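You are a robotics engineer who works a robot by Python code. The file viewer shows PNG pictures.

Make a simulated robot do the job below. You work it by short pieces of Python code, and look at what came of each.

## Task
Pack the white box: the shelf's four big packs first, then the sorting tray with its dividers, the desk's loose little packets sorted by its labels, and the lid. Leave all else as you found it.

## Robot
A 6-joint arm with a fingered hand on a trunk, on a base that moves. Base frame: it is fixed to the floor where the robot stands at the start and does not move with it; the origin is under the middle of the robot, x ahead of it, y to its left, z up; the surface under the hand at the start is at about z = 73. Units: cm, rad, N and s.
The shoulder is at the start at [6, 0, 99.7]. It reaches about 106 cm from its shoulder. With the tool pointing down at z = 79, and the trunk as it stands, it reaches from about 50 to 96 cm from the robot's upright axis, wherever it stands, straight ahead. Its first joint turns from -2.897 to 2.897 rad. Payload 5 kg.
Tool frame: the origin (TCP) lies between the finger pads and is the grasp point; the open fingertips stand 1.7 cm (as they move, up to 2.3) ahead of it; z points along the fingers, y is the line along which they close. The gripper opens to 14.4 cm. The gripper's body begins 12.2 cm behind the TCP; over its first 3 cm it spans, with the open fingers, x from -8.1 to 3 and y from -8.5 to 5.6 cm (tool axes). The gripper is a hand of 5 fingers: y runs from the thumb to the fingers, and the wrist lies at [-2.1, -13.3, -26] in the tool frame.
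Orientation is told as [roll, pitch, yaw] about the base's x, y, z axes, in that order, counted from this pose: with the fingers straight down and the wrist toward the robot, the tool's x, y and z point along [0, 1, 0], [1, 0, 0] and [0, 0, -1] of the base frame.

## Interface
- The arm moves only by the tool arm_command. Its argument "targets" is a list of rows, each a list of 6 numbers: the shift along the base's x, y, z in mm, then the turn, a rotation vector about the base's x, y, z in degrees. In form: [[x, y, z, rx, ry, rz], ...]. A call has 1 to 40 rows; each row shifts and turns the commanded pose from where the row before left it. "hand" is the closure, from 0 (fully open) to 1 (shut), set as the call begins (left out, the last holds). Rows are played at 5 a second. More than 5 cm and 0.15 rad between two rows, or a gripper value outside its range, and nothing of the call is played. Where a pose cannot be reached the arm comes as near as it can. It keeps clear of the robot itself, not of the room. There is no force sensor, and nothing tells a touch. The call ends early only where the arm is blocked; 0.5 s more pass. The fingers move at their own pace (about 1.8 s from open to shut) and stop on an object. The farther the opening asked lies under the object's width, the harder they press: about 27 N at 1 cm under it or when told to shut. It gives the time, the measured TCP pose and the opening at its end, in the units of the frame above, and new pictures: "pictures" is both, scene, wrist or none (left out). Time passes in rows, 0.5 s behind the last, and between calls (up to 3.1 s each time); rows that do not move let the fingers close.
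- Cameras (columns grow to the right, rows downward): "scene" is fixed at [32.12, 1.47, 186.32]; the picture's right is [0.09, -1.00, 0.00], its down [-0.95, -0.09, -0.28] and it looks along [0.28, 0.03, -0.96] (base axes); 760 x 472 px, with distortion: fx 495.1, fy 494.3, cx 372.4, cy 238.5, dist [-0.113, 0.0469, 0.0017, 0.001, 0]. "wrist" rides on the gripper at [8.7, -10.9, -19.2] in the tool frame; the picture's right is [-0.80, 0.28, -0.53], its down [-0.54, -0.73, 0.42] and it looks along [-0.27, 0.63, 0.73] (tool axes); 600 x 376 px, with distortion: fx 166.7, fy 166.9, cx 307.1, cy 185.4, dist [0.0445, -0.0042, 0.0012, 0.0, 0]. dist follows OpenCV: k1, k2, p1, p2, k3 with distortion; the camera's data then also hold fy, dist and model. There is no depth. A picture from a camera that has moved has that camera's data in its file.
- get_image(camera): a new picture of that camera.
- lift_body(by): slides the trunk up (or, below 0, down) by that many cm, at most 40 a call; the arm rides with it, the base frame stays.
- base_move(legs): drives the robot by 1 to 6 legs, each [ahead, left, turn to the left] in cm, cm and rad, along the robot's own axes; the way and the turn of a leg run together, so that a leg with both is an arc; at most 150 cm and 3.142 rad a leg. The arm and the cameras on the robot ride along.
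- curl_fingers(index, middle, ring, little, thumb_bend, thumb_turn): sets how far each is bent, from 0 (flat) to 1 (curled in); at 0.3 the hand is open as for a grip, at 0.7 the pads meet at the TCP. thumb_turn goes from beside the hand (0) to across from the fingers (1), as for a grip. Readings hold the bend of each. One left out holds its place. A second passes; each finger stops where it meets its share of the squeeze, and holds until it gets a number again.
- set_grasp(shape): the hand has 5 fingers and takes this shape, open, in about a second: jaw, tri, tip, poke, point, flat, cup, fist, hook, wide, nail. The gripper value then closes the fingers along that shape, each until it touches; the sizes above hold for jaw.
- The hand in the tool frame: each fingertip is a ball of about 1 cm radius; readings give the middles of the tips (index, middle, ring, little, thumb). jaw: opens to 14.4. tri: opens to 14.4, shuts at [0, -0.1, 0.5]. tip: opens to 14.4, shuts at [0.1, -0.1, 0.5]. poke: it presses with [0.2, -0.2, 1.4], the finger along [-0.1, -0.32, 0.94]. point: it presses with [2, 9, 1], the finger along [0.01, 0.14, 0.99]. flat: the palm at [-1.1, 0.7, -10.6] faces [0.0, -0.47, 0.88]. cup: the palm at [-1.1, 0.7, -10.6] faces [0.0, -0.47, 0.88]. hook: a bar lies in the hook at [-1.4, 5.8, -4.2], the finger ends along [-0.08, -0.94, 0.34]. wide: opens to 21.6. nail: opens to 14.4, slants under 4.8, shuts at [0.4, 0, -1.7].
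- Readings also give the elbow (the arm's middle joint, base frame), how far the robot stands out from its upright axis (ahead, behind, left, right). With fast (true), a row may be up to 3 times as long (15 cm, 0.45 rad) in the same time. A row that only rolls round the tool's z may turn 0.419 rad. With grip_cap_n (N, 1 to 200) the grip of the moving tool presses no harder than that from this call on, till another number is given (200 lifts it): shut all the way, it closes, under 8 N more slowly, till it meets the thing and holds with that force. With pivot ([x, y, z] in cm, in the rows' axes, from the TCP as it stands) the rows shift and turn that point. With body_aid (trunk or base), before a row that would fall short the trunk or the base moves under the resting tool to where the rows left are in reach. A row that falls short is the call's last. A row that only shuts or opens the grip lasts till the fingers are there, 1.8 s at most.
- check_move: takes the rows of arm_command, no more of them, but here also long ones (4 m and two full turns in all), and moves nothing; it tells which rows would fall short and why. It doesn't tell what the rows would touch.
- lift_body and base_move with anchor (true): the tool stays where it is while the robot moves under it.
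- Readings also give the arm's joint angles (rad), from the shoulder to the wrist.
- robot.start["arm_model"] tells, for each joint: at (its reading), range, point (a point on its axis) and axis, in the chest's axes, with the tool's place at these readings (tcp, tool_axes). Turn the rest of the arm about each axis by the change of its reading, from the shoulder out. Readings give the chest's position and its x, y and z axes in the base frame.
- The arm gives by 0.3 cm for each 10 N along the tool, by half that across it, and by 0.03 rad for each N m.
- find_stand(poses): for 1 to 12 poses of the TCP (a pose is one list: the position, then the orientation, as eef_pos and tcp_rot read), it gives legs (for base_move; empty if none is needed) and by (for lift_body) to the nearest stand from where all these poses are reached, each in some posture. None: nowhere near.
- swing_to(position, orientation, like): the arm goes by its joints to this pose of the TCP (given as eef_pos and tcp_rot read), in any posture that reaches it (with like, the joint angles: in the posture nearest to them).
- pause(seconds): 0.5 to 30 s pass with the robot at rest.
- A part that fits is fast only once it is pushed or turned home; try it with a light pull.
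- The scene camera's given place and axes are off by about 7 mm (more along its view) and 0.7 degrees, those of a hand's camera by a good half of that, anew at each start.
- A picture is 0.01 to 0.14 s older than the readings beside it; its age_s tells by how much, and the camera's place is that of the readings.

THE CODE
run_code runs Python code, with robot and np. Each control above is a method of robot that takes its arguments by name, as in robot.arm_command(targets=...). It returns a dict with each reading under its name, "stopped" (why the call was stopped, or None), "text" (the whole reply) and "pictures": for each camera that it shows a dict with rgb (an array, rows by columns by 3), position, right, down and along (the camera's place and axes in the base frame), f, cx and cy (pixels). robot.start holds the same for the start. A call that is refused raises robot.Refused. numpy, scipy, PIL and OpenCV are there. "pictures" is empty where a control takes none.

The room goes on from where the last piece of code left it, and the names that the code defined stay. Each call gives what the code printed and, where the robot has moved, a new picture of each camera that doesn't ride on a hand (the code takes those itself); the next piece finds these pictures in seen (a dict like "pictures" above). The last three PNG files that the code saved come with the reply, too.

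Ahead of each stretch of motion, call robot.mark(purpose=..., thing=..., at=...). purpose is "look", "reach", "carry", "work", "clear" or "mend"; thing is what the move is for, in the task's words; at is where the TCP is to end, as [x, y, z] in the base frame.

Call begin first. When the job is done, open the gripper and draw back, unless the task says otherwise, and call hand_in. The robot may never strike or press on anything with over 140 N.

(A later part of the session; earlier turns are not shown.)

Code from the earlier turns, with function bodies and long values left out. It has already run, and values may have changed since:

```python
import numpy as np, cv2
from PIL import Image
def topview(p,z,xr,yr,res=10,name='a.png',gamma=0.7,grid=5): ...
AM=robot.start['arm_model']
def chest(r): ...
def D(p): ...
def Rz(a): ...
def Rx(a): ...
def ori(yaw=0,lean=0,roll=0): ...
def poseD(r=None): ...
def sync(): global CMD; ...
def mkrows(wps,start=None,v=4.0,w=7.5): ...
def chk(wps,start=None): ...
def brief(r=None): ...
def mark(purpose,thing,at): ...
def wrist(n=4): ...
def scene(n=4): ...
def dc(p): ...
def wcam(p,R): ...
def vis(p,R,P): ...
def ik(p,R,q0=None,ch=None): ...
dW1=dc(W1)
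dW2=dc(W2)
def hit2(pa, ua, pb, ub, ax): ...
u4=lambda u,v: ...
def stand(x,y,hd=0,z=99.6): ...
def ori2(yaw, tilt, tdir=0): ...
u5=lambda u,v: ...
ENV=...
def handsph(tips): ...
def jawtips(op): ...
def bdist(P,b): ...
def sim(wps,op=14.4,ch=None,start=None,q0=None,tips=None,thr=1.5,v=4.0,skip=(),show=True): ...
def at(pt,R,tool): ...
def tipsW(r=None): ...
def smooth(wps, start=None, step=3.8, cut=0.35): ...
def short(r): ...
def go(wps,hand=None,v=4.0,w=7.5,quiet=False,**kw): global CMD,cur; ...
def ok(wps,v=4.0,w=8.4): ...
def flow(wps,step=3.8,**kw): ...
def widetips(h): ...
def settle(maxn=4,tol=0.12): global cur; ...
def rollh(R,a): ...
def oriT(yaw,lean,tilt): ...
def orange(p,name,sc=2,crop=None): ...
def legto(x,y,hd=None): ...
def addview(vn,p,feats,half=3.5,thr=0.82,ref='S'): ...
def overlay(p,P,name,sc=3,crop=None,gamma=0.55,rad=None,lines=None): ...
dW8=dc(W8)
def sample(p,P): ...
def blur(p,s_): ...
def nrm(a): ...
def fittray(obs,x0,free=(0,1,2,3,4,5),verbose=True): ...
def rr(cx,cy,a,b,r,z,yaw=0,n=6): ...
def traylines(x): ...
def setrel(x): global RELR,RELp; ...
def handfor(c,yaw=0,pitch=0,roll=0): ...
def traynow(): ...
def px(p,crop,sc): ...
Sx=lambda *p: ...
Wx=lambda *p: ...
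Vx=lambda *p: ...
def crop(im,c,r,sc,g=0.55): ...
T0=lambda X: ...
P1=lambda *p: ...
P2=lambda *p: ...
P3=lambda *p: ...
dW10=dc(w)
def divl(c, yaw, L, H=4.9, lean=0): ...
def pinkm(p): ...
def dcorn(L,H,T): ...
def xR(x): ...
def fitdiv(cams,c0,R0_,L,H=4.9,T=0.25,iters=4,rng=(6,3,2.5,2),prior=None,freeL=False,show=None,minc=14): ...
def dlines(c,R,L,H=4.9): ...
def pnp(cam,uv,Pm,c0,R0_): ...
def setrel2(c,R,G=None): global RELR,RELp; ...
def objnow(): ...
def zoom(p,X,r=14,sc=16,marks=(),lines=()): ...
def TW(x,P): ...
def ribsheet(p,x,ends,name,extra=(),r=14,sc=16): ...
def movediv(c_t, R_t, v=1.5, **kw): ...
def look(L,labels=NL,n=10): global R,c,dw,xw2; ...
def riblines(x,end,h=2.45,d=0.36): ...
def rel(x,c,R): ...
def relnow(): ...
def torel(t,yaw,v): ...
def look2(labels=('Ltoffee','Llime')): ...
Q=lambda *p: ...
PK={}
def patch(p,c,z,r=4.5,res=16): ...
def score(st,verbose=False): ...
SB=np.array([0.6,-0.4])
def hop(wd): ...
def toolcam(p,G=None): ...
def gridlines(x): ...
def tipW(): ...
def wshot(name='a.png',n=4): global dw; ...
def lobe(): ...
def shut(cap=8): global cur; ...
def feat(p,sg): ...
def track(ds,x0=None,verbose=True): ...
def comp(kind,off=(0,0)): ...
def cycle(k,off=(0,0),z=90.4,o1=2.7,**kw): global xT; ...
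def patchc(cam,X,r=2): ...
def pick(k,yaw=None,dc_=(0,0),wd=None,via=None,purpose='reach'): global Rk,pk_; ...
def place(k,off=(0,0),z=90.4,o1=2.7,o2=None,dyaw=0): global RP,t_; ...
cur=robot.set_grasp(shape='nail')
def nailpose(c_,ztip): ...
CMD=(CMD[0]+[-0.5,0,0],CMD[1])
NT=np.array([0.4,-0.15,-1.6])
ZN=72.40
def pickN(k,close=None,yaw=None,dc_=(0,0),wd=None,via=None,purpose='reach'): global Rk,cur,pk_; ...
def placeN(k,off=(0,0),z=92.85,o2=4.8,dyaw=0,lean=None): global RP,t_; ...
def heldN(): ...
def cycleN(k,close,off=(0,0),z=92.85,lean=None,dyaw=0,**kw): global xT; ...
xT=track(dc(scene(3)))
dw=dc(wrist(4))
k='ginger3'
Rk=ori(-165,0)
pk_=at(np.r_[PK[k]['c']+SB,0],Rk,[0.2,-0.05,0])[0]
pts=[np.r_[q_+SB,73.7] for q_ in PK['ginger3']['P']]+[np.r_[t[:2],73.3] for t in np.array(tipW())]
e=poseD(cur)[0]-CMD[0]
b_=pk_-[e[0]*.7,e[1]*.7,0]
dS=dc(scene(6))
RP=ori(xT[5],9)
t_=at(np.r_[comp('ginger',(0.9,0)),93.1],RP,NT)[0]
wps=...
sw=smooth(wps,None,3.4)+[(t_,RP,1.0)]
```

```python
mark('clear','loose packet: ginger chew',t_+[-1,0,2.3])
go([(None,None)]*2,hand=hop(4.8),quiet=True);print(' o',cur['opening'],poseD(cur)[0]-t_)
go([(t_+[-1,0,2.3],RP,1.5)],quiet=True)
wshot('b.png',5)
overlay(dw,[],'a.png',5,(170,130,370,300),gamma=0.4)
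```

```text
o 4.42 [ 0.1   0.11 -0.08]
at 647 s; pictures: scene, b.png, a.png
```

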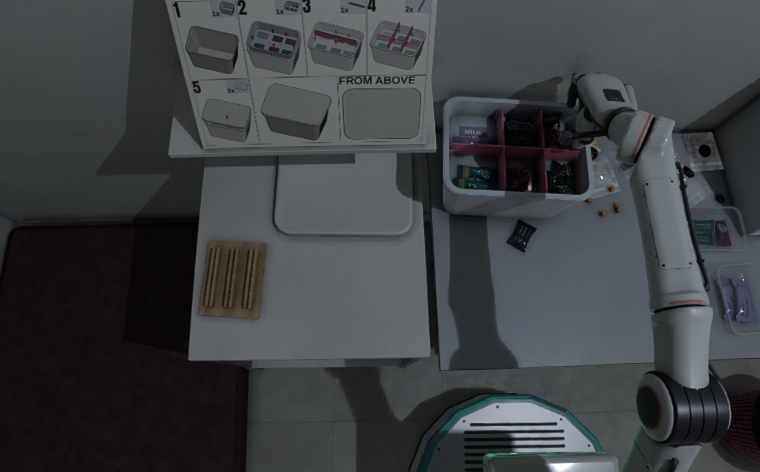

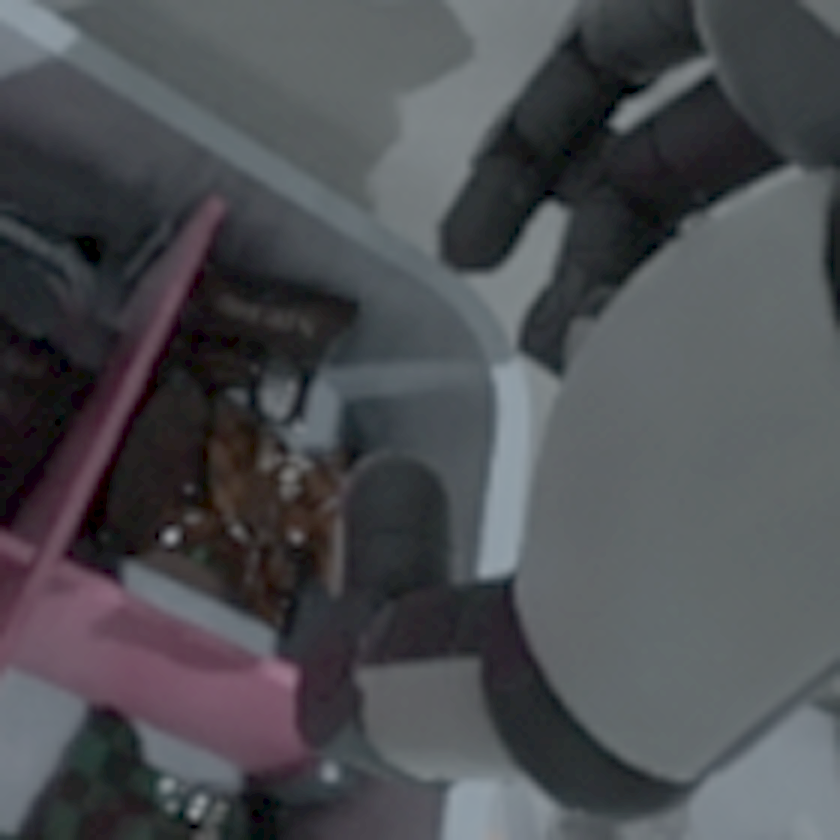

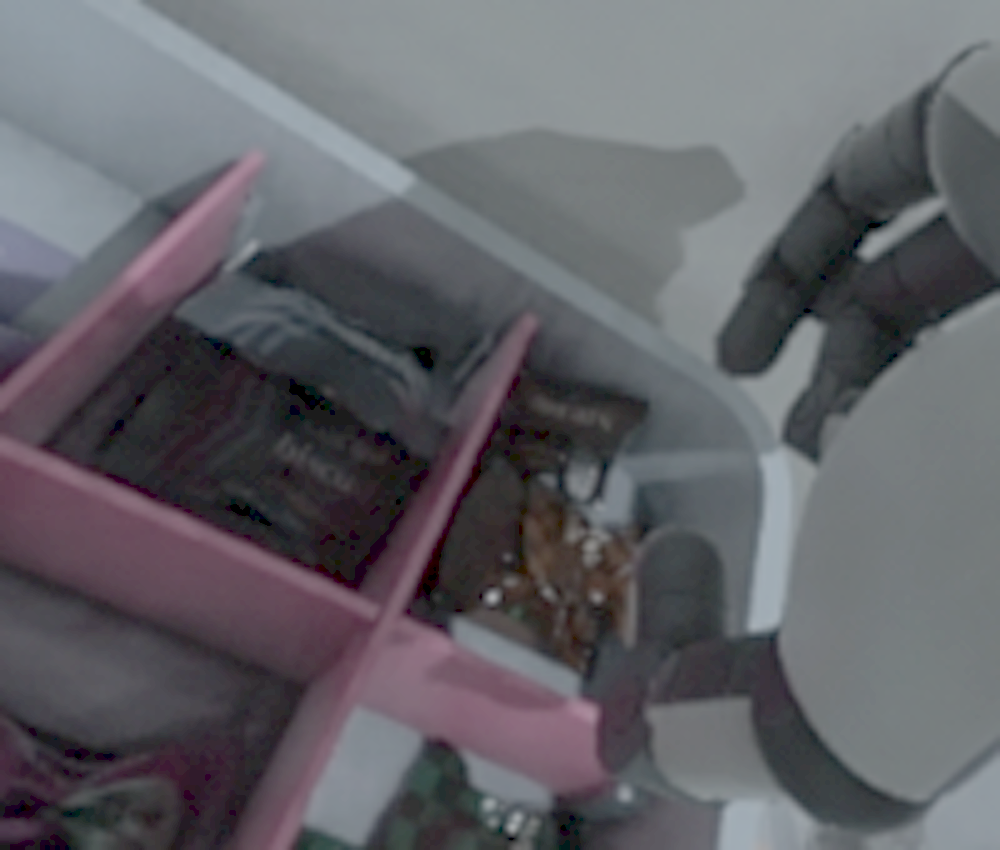

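```python
print(list(ENV.items()))
IT=np.array([0.3,8.1,0.4]);Rd=ori(-4,-7)
pc=np.array([66.9,-41.3,74.5])
h1=at(pc+[-0.3,0,3.0],Rd,IT)[0]
wps=[(np.array([81,-46,97.0]),ori(-4.5,3)),(np.array([56.5,-42,96.5]),ori(-4,-4)),(h1+[-0.8,0,6],Rd),(h1,Rd)]
sw=smooth(wps,None,3.9)
H,nm=handsph([[0.3,8.1,0.4],[-1.2,-0.64,-6.68],[-3.5,-0.98,-7.91],[-5.18,-1.04,-8.82],[0,-8.3,0.3]])
H=np.vstack([H,[[-1.2,6.8,-4.2,1.25],[-3.6,6.5,-4.5,1.25],[-6,5,-5.5,1.2]]]);nm=nm+['m','r','l']
def boxd(P,r):
    Q=(P-np.r_[xT[:2]+SB,0])@Rz(xT[5])
    return bdist(Q,(-11.95,11.95,-16.35,16.35,73,91.8))-r if len(list(ENV.values())[0])==6 else None
for w_ in sw+[(at(pc,Rd,IT)[0],Rd)]:
    d=boxd(H[:,:3]@w_[1].T+w_[0],H[:,3]);print(w_[0].round(1),d.min().round(1),nm[d.argmin()])
print(ok(sw))
```

```text
[('desk', (36.0, 96, -137.5, -18.5, 69, 73)), ('side', (38, 96, -16.5, 39, 0, 73.5)), ('wall', (96.3, 110, -200, 100, 0, 250)), ('shL', (65.7, 96, -99, -97.9, 73, 132.6)), ('shR', (65.7, 96, -137.5, -136.4, 73, 132.6)), ('sh0', (65.7, 96, -137, -98, 73, 74.2)), ('sh1', (65.7, 96, -137, -98, 102, 103.2)), ('sh2', (65.7, 96, -137, -98, 131.4, 132.6)), ('shB', (94.6, 96, -137, -98, 73, 132)), ('boxF', (70.7, 71.9, -51.5, -18.9, 83, 91.6)), ('boxB', (93.5, 94.5, -51.5, -18.9, 83, 91.6)), ('boxL', (70.7, 94.5, -20.2, -18.9, 83, 91.6)), ('boxR', (70.7, 94.5, -51.5, -50.2, 83, 91.6)), ('boxF2', (71.5, 72.8, -51, -19.5, 73, 83)), ('boxB2', (92.8, 94, -51, -19.5, 73, 83)), ('boxL2', (71.5, 94, -21.3, -19.5, 73, 83)), ('boxR2', (71.5, 94, -51, -49.2, 73, 83)), ('wshelf', (74.8, 96, -16.1, 36, 102, 103.2)), ('sheet1', (76, 84, -15, 30, 103, 112)), ('sheet2', (81, 96, -15, 30, 112, 135)), ('tub1', (62, 73, -95, -79, 73, 77.8)), ('tub2', (41, 58, -99.9, -88, 73, 77.8)), ('rackM', (47, 67.3, 29.3, 29.8, 73.5, 78.9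)), ('rackR', (47, 67.3, 24.8, 25.3, 73.5, 78.9))]
[ 83.5 -46.6  95.6] 1.7 ttip
[ 80.2 -45.9  96.8] 3.3 ttip
[ 76.6 -45.3  96.9] 3.6 ttip
[ 73.  -44.7  96.8] 3.7 tip0
[ 69.4 -44.1  96.8] 3.5 tip0
[ 65.8 -43.5  96.7] 3.3 tip0
[ 62.2 -42.9  96.6] 3.1 tip0
[ 58.7 -42.3  96.2] 3.4 tip0
[ 57.  -41.8  93.3] 3.4 tip0
[ 57.3 -41.4  89.7] 2.0 dip0
[ 57.7 -41.2  86.1] 1.6 dip0
[ 58.1 -41.   82.5] 1.2 dip0
[ 58.6 -41.   78.9] 0.7 dip0
[ 58.9 -41.   75.9] 0.4 dip0
True
at 647 s; pictures: scene
```

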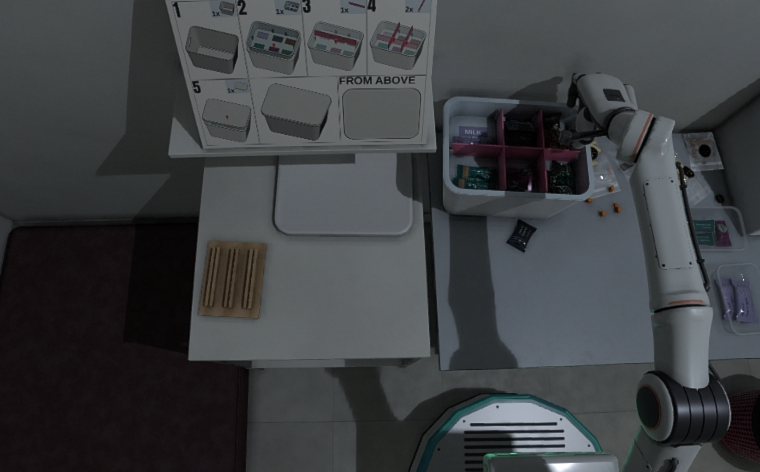

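```python
mark('reach','loose packet: cocoa biscuit',at(pc,Rd,IT)[0])
go(sw,w=8.4,hand=0.0)
print(cur['fingertips'],tipW())
dw=dc(wrist(4));overlay(dw,[np.r_[pc[:2],74.0]]+[np.array(tipW()[0])],'a.png',5,(240,120,400,300),gamma=0.5)
```

```text
t 650.3 tcp [ 58.93 -41.16  78.72] err [ 0.32 -0.11 -0.16] rot err [ 0.19  0.32 -0.06] open 13.53 q [-0.129, 0.115, 0.0, 1.981, -0.318, 0.625, 0.126] trunk [-29.9, 29.1]  
[[0.09, 8.04, 0.43], [-1.33, -0.54, -6.76], [-3.54, -1.02, -7.95], [-5.19, -1.11, -8.81], [0.04, -8.32, 0.34]] [[66.84, -41.62, 77.27], [50.66, -40.53, 79.44]]
at 650 s; pictures: scene, a.png
```

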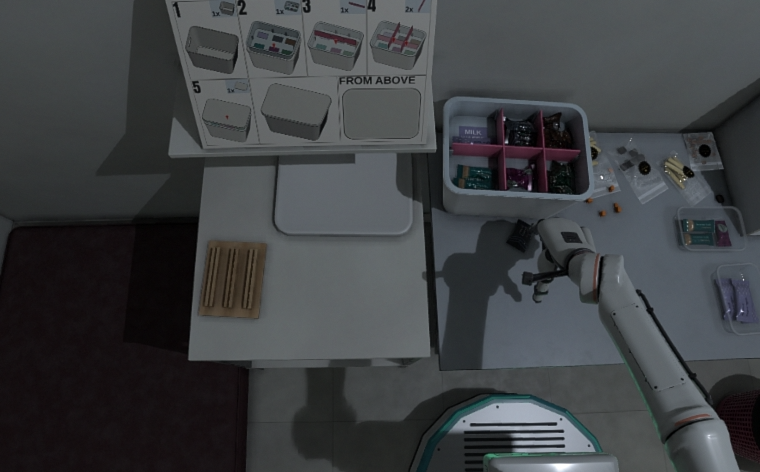

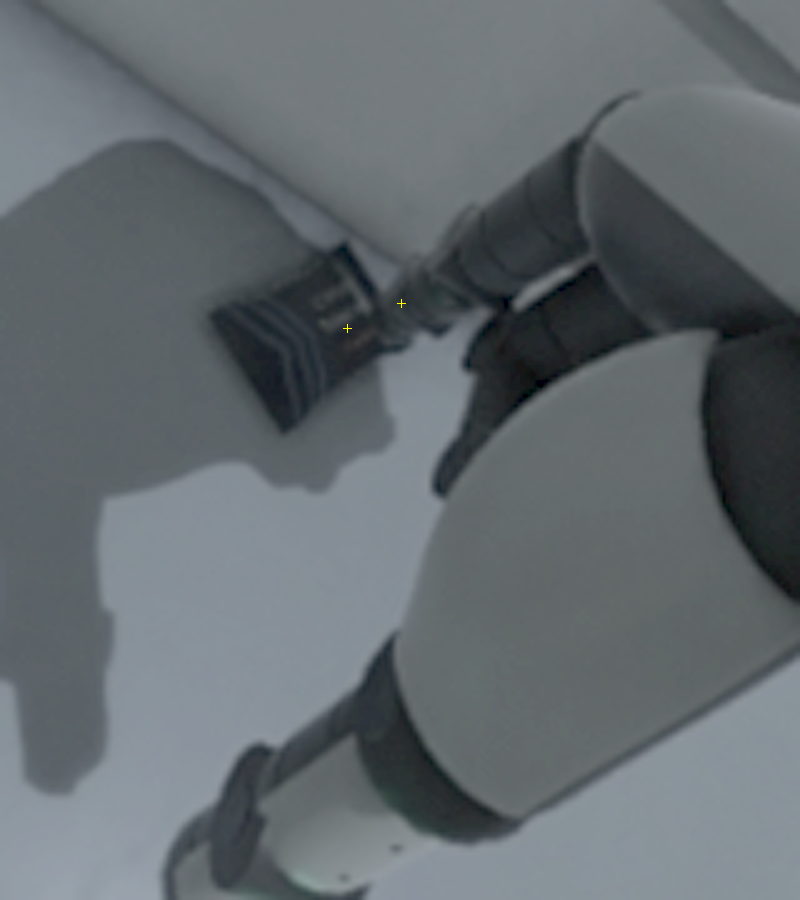

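```python
e=poseD(cur)[0]-CMD[0];IT=np.array(cur['fingertips'][0])
h2=at([66.9,-41.2,74.5],Rd,IT)[0]-e*[0.7,0.7,0.7]
mark('work','loose packet: cocoa biscuit',h2+[-10,0,0])
go([(h2+[0,0,0.8],Rd,1.0),(h2,Rd,0.5),(h2+[-10,0,0],Rd,1.3)],quiet=True)
print(tipW(),cur['fingertips'][0]);dw=dc(wrist(4));overlay(dw,[],'a.png',5,(240,120,400,300),gamma=0.5)
dS=dc(scene(4));topview(dS,73.7,(48,74),(-52,-28),res=30,name='b.png',gamma=0.55,grid=2);
```

```text
[[56.94, -41.29, 74.4], [40.83, -40.16, 76.52]] [0.05, 8.08, 0.44]
at 654 s; pictures: scene, a.png, b.png
```

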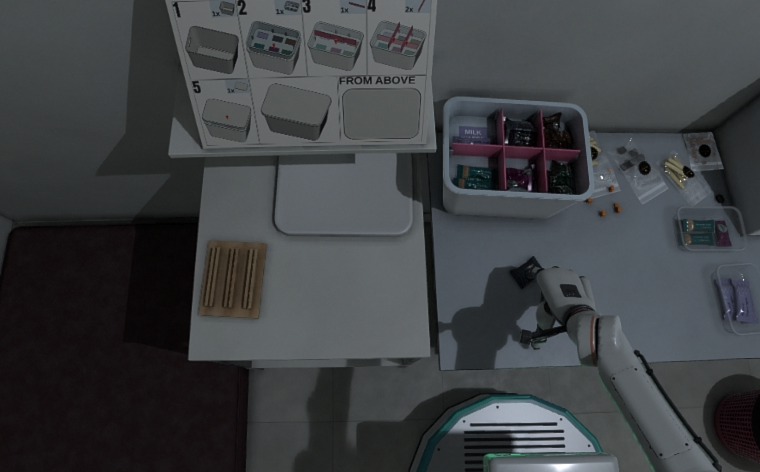

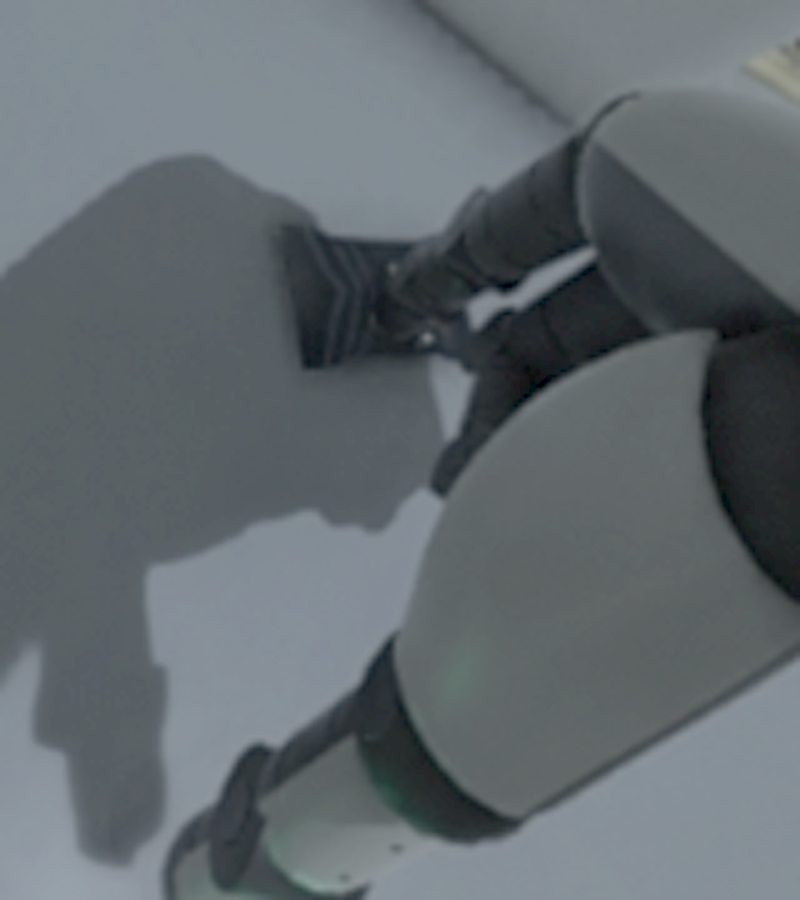

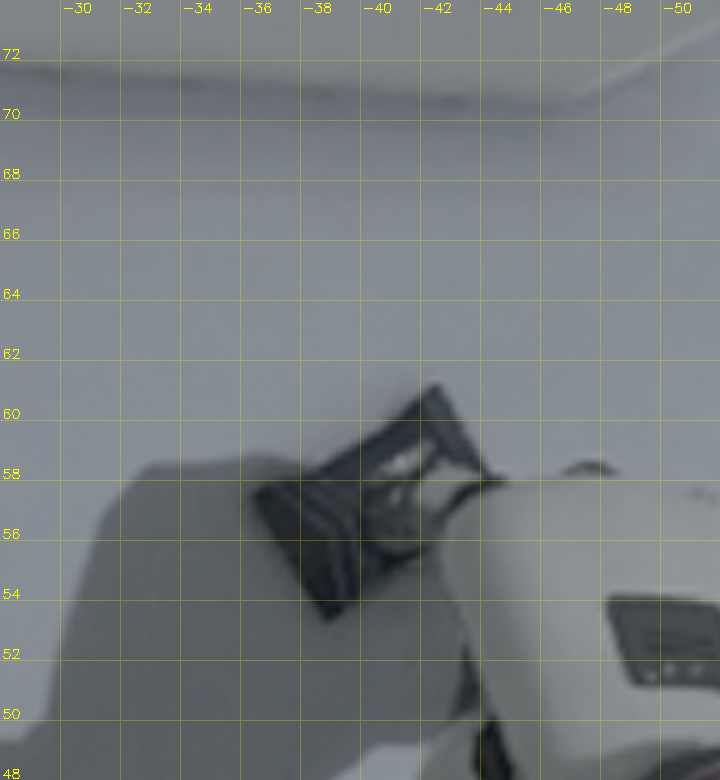

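```python
PK['cocoa1']['c']=np.array([57.2,-40.6]);PK['cocoa1']['yaw']=32
pickN('cocoa1',2.2,via=[(CMD[0]+[0.5,0,5.5],ori(0,-5))])
heldN()
```

```text
cocoa1 err [ 0.04  0.02 -0.09] q [0.035, 0.176, 0.0, 2.072, 0.688, 0.576, -1.438] open 5.47
 down [ 0.2   0.05 -0.  ] [[60.96, -39.13, 73.96], [55.12, -42.8, 74.04]]
 closed 2.13 [[59.5, -39.95, 73.98], [56.2, -42.12, 74.11]]
 up 1.74
 lobe [4. 7. 9.] desk spot [30. 35. 39.] held True
at 660 s; pictures: scene, a.png, b.png, c.png
```

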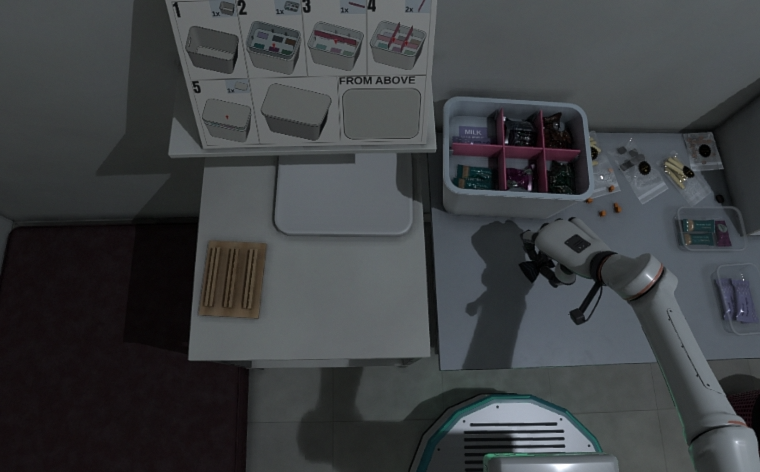

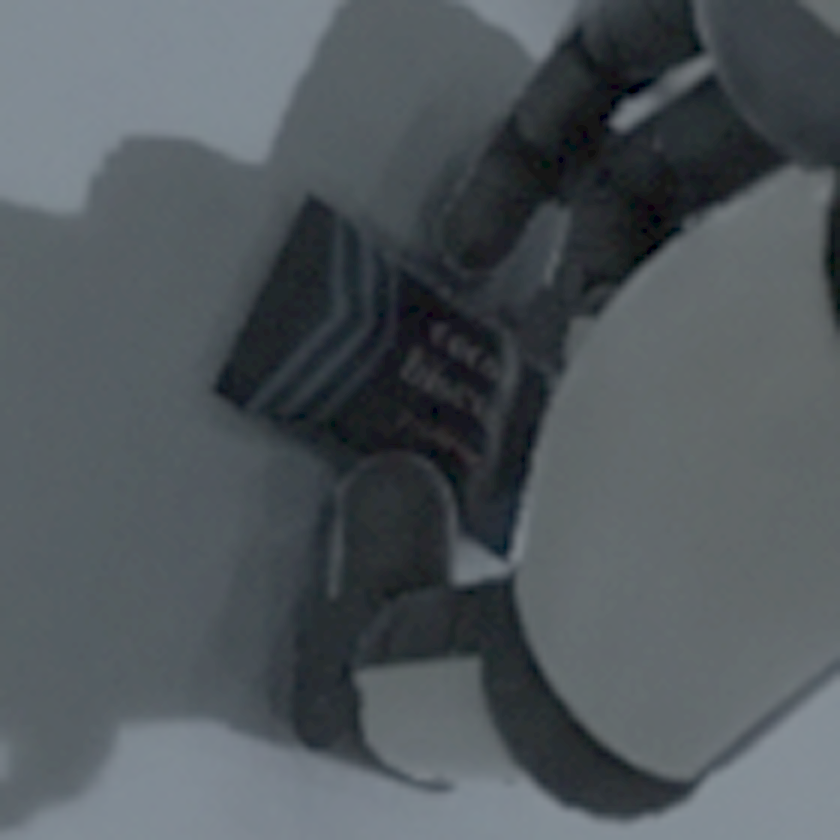

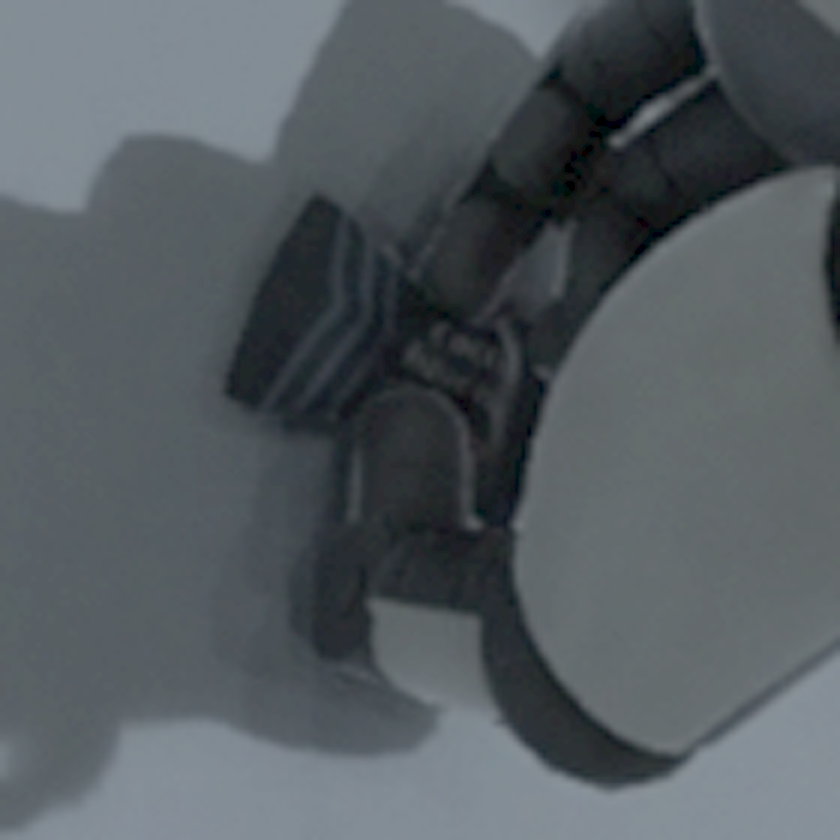

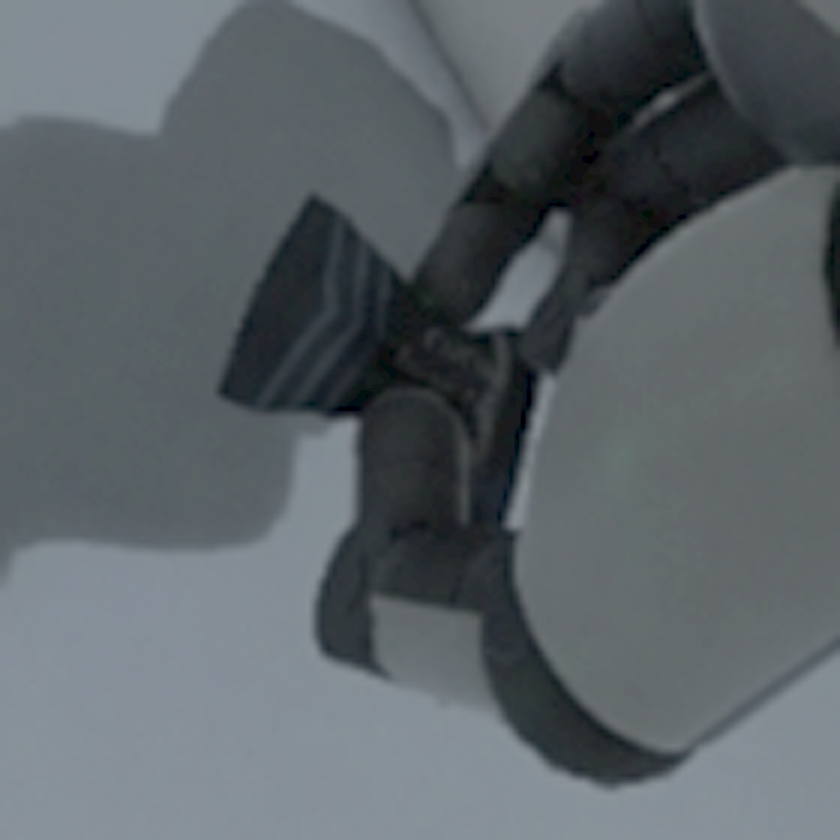

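```python
x=track(dc(scene(3)));xT=x
placeN('cocoa1',(1.0,0),93.1,lean=9)
overlay(dw,[],'c.png',5,(190,130,390,320),gamma=0.4)
```

```text
tray [ 81.22 -35.87  -4.71] med 0.39
 place err [ 0.06  0.03 -0.06] q [-0.143, 0.738, 0.0, 0.853, -0.431, 0.895, 0.047]
 o 4.51 [ 0.07  0.02 -0.1 ]
at 666 s; pictures: scene, a.png, b.png, c.png
```

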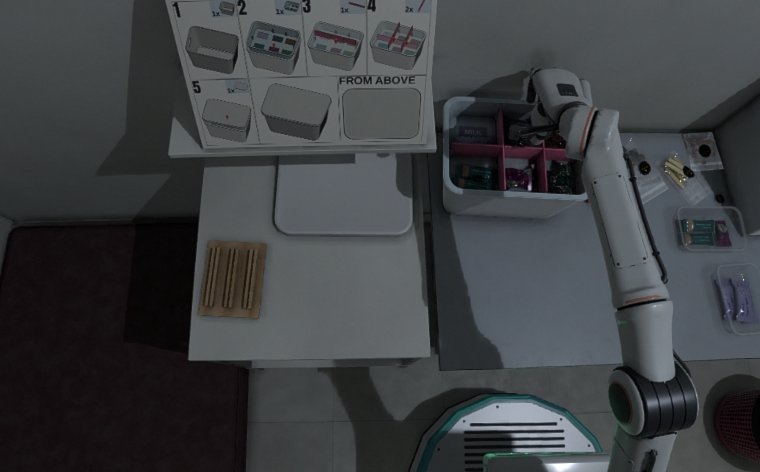

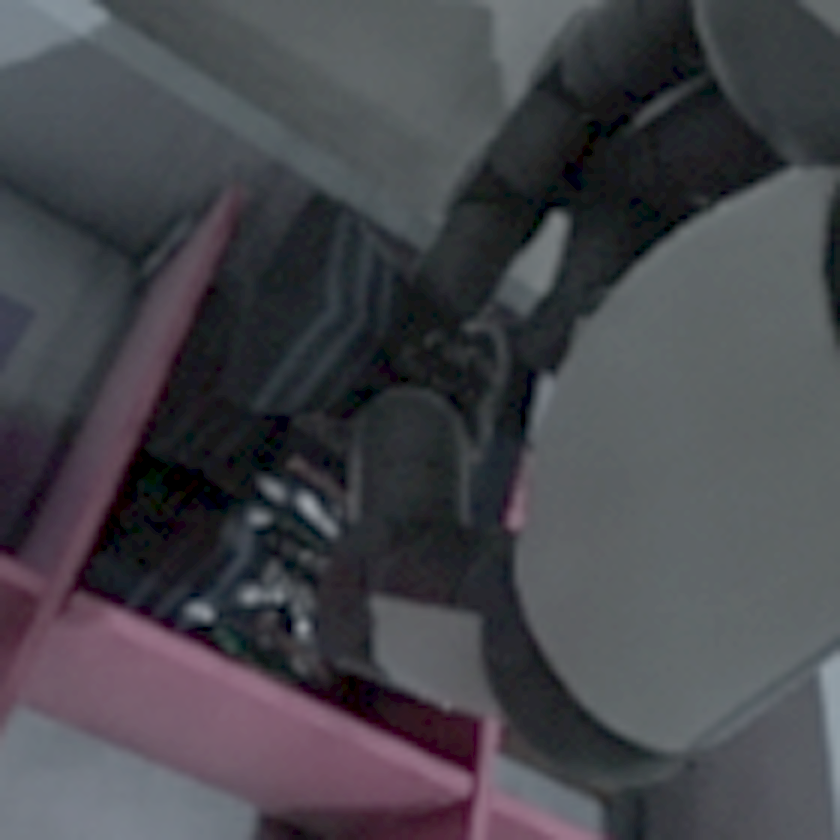

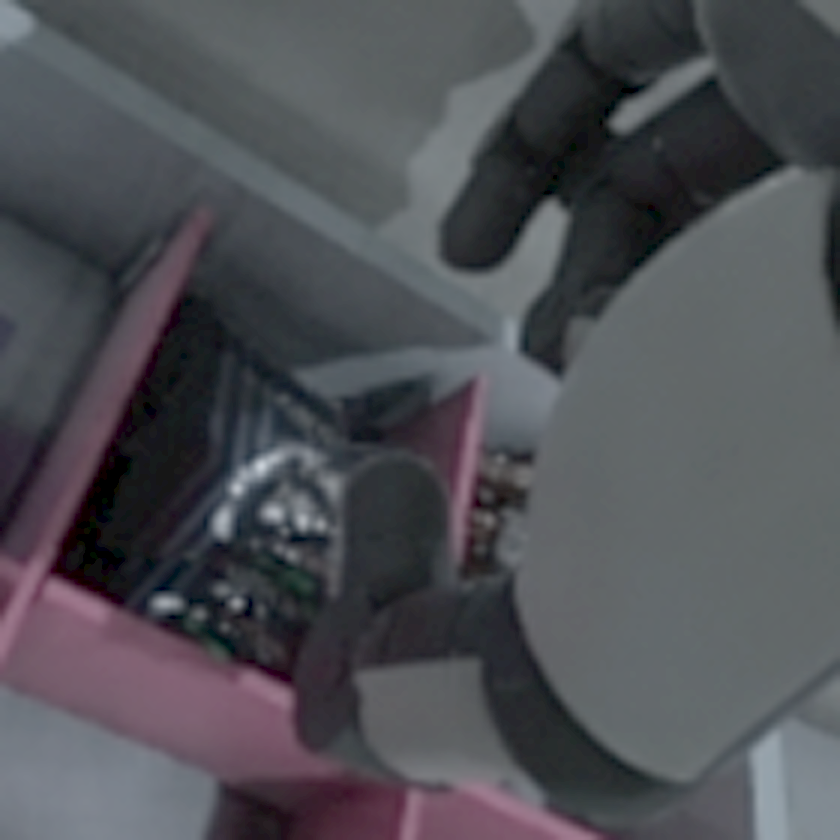

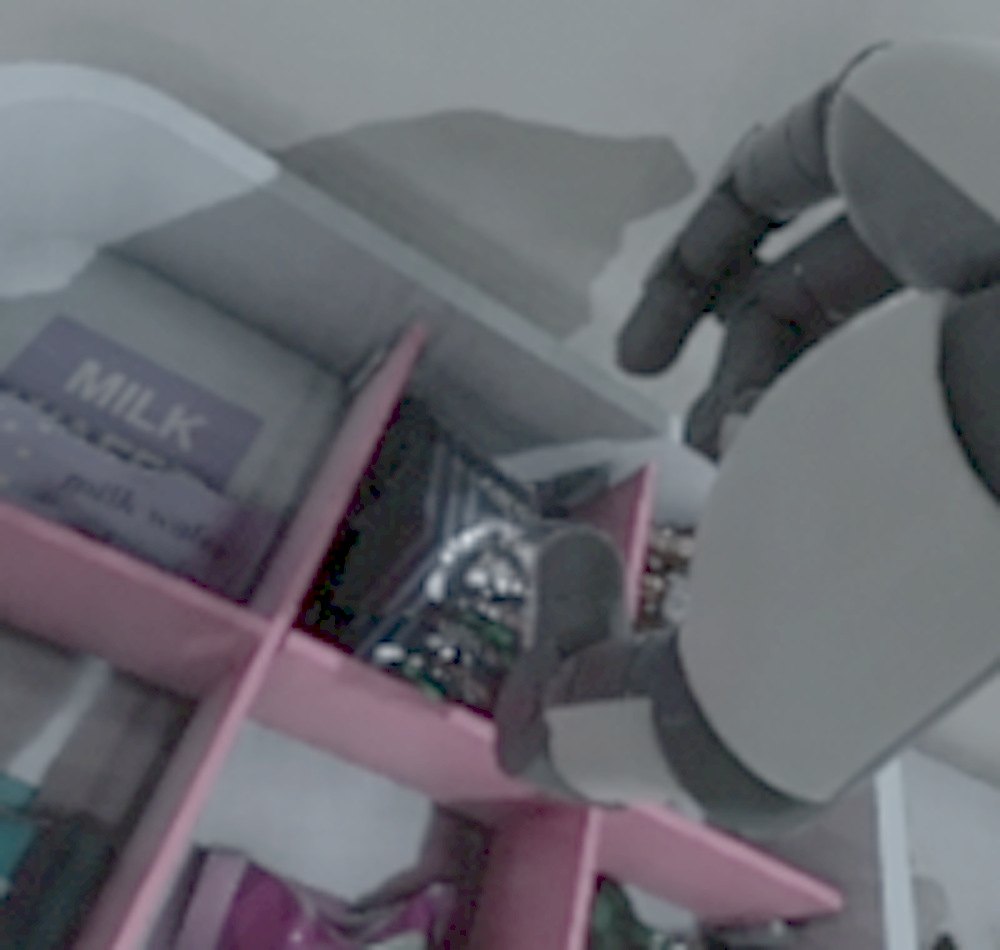

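```python
pics={k:v for k,v in globals().items() if isinstance(v,dict) and 'rgb' in v and 'position' in v and v['rgb'].shape[1]==600}
for k,v in pics.items(): print(k,np.round(v['position'],0),np.round(v['along'],2))
```

```text
w [ 73. -19. 115.] [ 0.7  -0.12 -0.7 ]
W0 [ 32. -20. 114.] [ 0.63 -0.27 -0.73]
W1 [ 36. -77. 114.] [ 0.65 -0.21 -0.73]
Wp [ 36. -77. 114.] [ 0.65 -0.21 -0.73]
cW1 [ 36. -77. 114.] [ 0.65 -0.21 -0.73]
cW0 [ 32. -20. 114.] [ 0.63 -0.26 -0.73]
dW1 [ 27. -81. 114.] [ 0.62 -0.28 -0.73]
dW0 [ 30. -23. 114.] [ 0.59 -0.33 -0.74]
W2 [  48. -100.  119.] [ 0.72 -0.48 -0.5 ]
dW2 [  36. -105.  119.] [ 0.67 -0.55 -0.5 ]
W3 [ 66. -93. 120.] [ 0.83 -0.13 -0.55]
dW3 [  55. -100.  120.] [ 0.81 -0.22 -0.55]
W4 [ 70. -93. 119.] [ 0.79 -0.14 -0.6 ]
dW4 [  59. -100.  119.] [ 0.76 -0.23 -0.6 ]
W4b [ 70. -93. 118.] [ 0.79 -0.14 -0.6 ]
dW4b [  59. -100.  118.] [ 0.77 -0.23 -0.6 ]
W5 [ 61. -94. 118.] [ 0.79 -0.14 -0.6 ]
dW5 [  50. -100.  117.] [ 0.77 -0.22 -0.6 ]
W6 [ 71. -92. 123.] [ 0.68 -0.16 -0.72]
dW6 [  60. -100.  123.] [ 0.66 -0.23 -0.72]
W7 [ 69. -93. 125.] [ 0.73 -0.15 -0.67]
dW7 [  58. -100.  125.] [ 0.71 -0.23 -0.67]
dWx [40. 11. 94.] [ 0.68 -0.26 -0.68]
Wmid [ 51. -64. 124.] [ 0.73 -0.15 -0.67]
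Wbox1 [ 73. -13. 119.] [ 0.66 -0.21 -0.73]
Wbox2 [ 72. -16. 117.] [ 0.68 -0.2  -0.71]
Wbox3 [ 76. -24. 120.] [ 0.65 -0.2  -0.73]
Wbox4 [ 75. -14. 121.] [ 0.68 -0.19 -0.71]
Wchoc [  64. -111.   97.] [-0.14 -0.61 -0.78]
Wsw [  34. -109.   96.] [ 0.97 -0.09 -0.21]
Wbox5 [ 72. -24. 116.] [ 0.68 -0.19 -0.71]
W8 [ 41.  15. 114.] [ 0.65 -0.19 -0.73]
dW8 [ 42.  10. 114.] [ 0.62 -0.26 -0.74]
dw [ 75. -29. 111.] [ 0.71 -0.32 -0.63]
w0 [41. 11. 94.] [ 0.64 -0.22 -0.74]
W10 [ 50.   0. 118.] [ 0.76 -0.08 -0.65]
dW10 [ 50.  -6. 118.] [ 0.74 -0.16 -0.65]
W11 [ 45.  30. 101.] [ 0.21  0.62 -0.76]
dW11 [ 48.  24. 101.] [ 0.28  0.59 -0.76]
W12 [46. 28. 97.] [ 0.2   0.62 -0.76]
dW12 [49. 23. 97.] [ 0.27  0.59 -0.76]
W13 [ 46.  29. 105.] [ 0.21  0.62 -0.76]
dW13 [ 48.  23. 105.] [ 0.27  0.59 -0.76]
W14 [ 73. -19. 115.] [ 0.7  -0.12 -0.7 ]
dW14 [ 70. -27. 115.] [ 0.68 -0.2  -0.71]
W15 [ 42.  17. 102.] [ 0.32  0.66 -0.68]
W16 [ 68. -45. 114.] [ 0.24  0.7  -0.67]
dwp [ 68. -45. 111.] [ 0.25  0.7  -0.67]
W17 [ 41.  12. 102.] [ 0.32  0.67 -0.68]
W18 [ 43. -51. 107.] [ 0.68  0.05 -0.73]
tc [  9. -11. -19.] [-0.26  0.63  0.73]
dwm [ 62. -63. 100.] [-0.32 -0.59 -0.74]
at 666 s; pictures: none, as the robot has not moved
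```

```python
a=topview(dW1,73.5,(30,100),(-142,-60),res=8,name=None,gamma=0.5,grid=10)
b=topview(dW2,73.5,(30,100),(-142,-60),res=8,name=None,gamma=0.5,grid=10)
Image.fromarray(np.hstack([a,b])).save('a.png')
a=topview(dW8,74.5,(55,100),(-25,30),res=12,name=None,gamma=0.5,grid=5)
b=topview(dW10,74.5,(55,100),(-25,30),res=12,name=None,gamma=0.5,grid=5)
Image.fromarray(np.hstack([a,b])).save('b.png')
dS=dc(scene(8))
topview(dS,74.5,(35,95),(-25,30),res=16,name='c.png',gamma=0.6,grid=5);
```

```text
at 666 s; pictures: a.png, b.png, c.png
```

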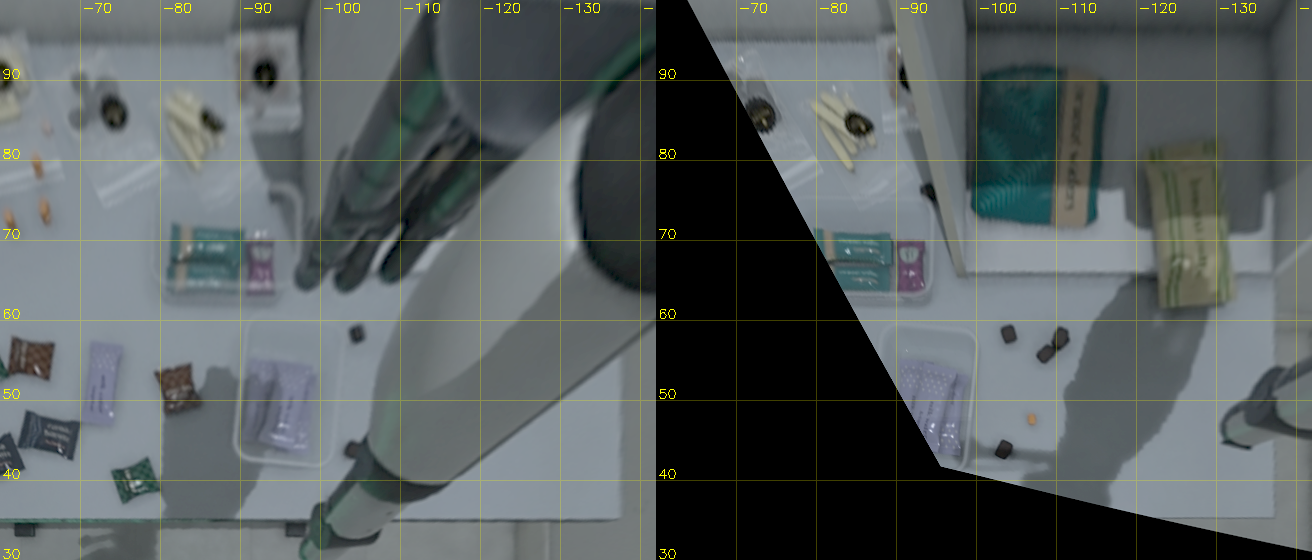

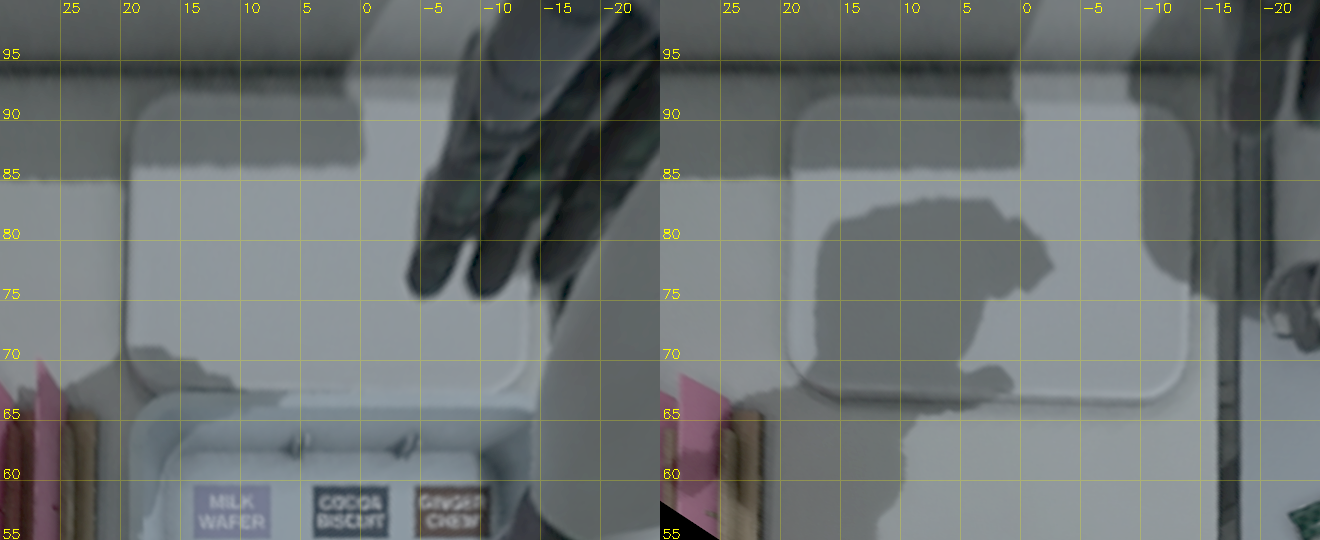

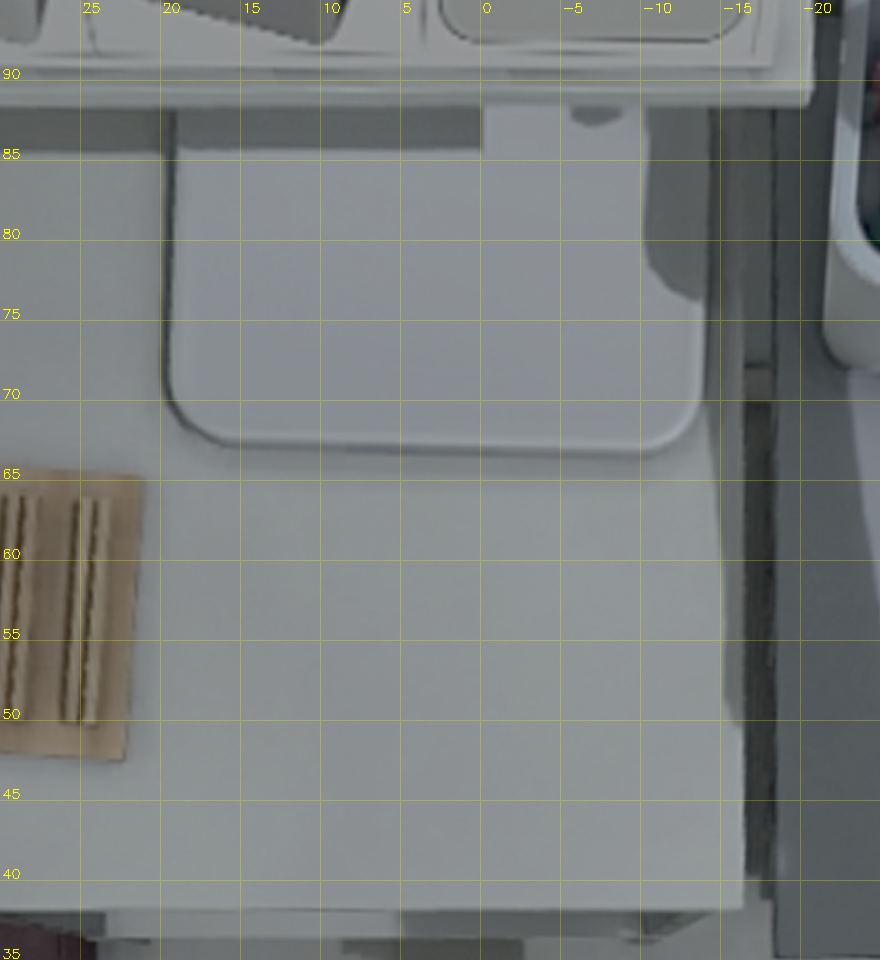

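```python
print([np.round(r,2).tolist() for r in AM['range']]); print(D(chest(cur)[0]))
for k in ['boxF','boxB','boxL','boxR','boxF2','boxB2','boxL2','boxR2','rackM','rackR']: ENV.pop(k,None)
ENV['box']=(69.3,94.8,-53.3,-19.3,73,91.8);ENV['rack']=(48,66.5,20.7,36,73.5,76.5)
ENV['wshelf']=(75.2,96,-16.5,36,102,103.2);ENV['wall']=(96.8,110,-200,100,0,250)
Rg=ori(30,0);RL=ori(0,90)
wA=[(np.array([66,-30,95.5]),ori(3,5)),(np.array([60,-12,91]),ori(20,0)),(np.array([66,-3,83.5]),Rg)]
s1,q1=sim(wA,tips=[[0.16,3.39,-1.6],[-1.2,-0.64,-6.68],[-3.5,-0.98,-7.91],[-5.18,-1.04,-8.82],[0.22,-3.47,-1.7]],thr=3)
wB=[(np.array([76.1,1.5,79]),Rg),(np.array([76.1,1.5,77]),Rg),(np.array([68,-1.5,77]),Rg),(np.array([41,-2,77]),Rg)]
s2,q2=sim(wB,op=8,start=s1,q0=q1,thr=3,skip=('side',))
wC=[(np.array([36,-2,81]),ori(25,10)),(np.array([24,-2,79]),ori(10,55)),(np.array([26,-1,74.8]),RL),(np.array([35,-1,74.8]),RL)]
s3,q3=sim(wC,op=6,start=s2,q0=q2,thr=3)
wD=[(np.array([35,-1,85]),RL),(np.array([36,-15,100]),RL),(np.array([45,-34,102]),ori(-4.6,90)),(np.array([72.5,-35.5,101]),ori(-4.6,90)),(np.array([72.5,-35.5,95.3]),ori(-4.6,90))]
s4,q4=sim(wD,op=0.3,start=s3,q0=q3,thr=4)
```

```text
[[-2.86, 2.86], [-1.47, 2.06], [0.0, 0.0], [0.03, 2.57], [-2.86, 2.86], [-2.86, 2.86], [-3.0, 3.0]]
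[ -2.22 -47.07  88.83]
0 [ 66.  -30.   95.5] err 0.0 dq 0.20 min|q6| 0.80 [-0.33  0.11  0.    1.63 -0.46  0.81  0.17] {'box': (2.5, 'ttip')}
1 [ 60. -12.  91.] err 0.0 dq 0.06 min|q6| 0.81 [-0.6   0.23  0.    1.56 -0.42  0.84  0.11] {}
2 [66.  -3.  83.5] err 0.0 dq 0.09 min|q6| 0.77 [-0.63  0.57  0.    1.27 -0.28  0.77 -0.07] {}
0 [76.1  1.5 79. ] err 0.0 dq 0.32 min|q6| 0.81 [-0.61  1.05  0.    0.57 -0.32  1.03 -0.21] {}
1 [76.1  1.5 77. ] err 0.0 dq 0.06 min|q6| 0.97 [-0.61  1.05  0.    0.62 -0.3   0.97 -0.19] {}
2 [68.  -1.5 77. ] err 0.0 dq 0.27 min|q6| 0.67 [-0.63  0.69  0.    1.23 -0.26  0.67 -0.03] {}
3 [41. -2. 77.] err 0.0 dq 0.15 min|q6| 0.48 [-0.97  0.16  0.    2.02 -0.75  0.5   0.79] {}
0 [36. -2. 81.] err 0.0 dq 0.33 min|q6| 0.54 [-1.15 -0.01  0.    2.18 -1.25  0.64  1.37] {}
1 [24. -2. 79.] err 0.0 dq 0.30 min|q6| 0.77 [-1.8   0.45  0.    2.28 -2.21  1.98  2.08] {}
2 [26.  -1.  74.8] err 5.1 dq 0.25 min|q6| 2.16 [-1.73  0.98  0.    1.96 -2.86  2.86  1.61] {}
3 [35.  -1.  74.8] err 5.6 dq 0.06 min|q6| 2.70 [-1.54  0.98  0.    1.93 -2.86  2.7   1.75] {'side': (1.1, 'ttip')}
0 [35. -1. 85.] err 5.7 dq 0.09 min|q6| 2.61 [-1.54  0.7   0.    2.06 -2.86  2.61  1.66] {'side': (3.4, 'ttip')}
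1 [ 36. -15. 100.] err 5.7 dq 0.13 min|q6| 2.42 [-1.47  0.02  0.    2.53 -2.86  2.42  1.6 ] {}
2 [ 45. -34. 102.] err 9.7 dq 0.10 min|q6| 2.18 [-0.99 -0.12  0.    2.57 -2.86  2.18  1.8 ] {}
3 [ 72.5 -35.5 101. ] err 10.9 dq 0.17 min|q6| 1.58 [-0.5   0.25  0.    2.06 -2.86  1.58  2.2 ] {}
4 [ 72.5 -35.5  95.3] err 12.1 dq 0.06 min|q6| 1.63 [-0.52  0.36  0.    2.06 -2.86  1.68  2.21] {'box': (-0.3, 'tip_'), 'desk': (3.8, 'wrist')}
at 666 s; pictures: none, as the robot has not moved
```

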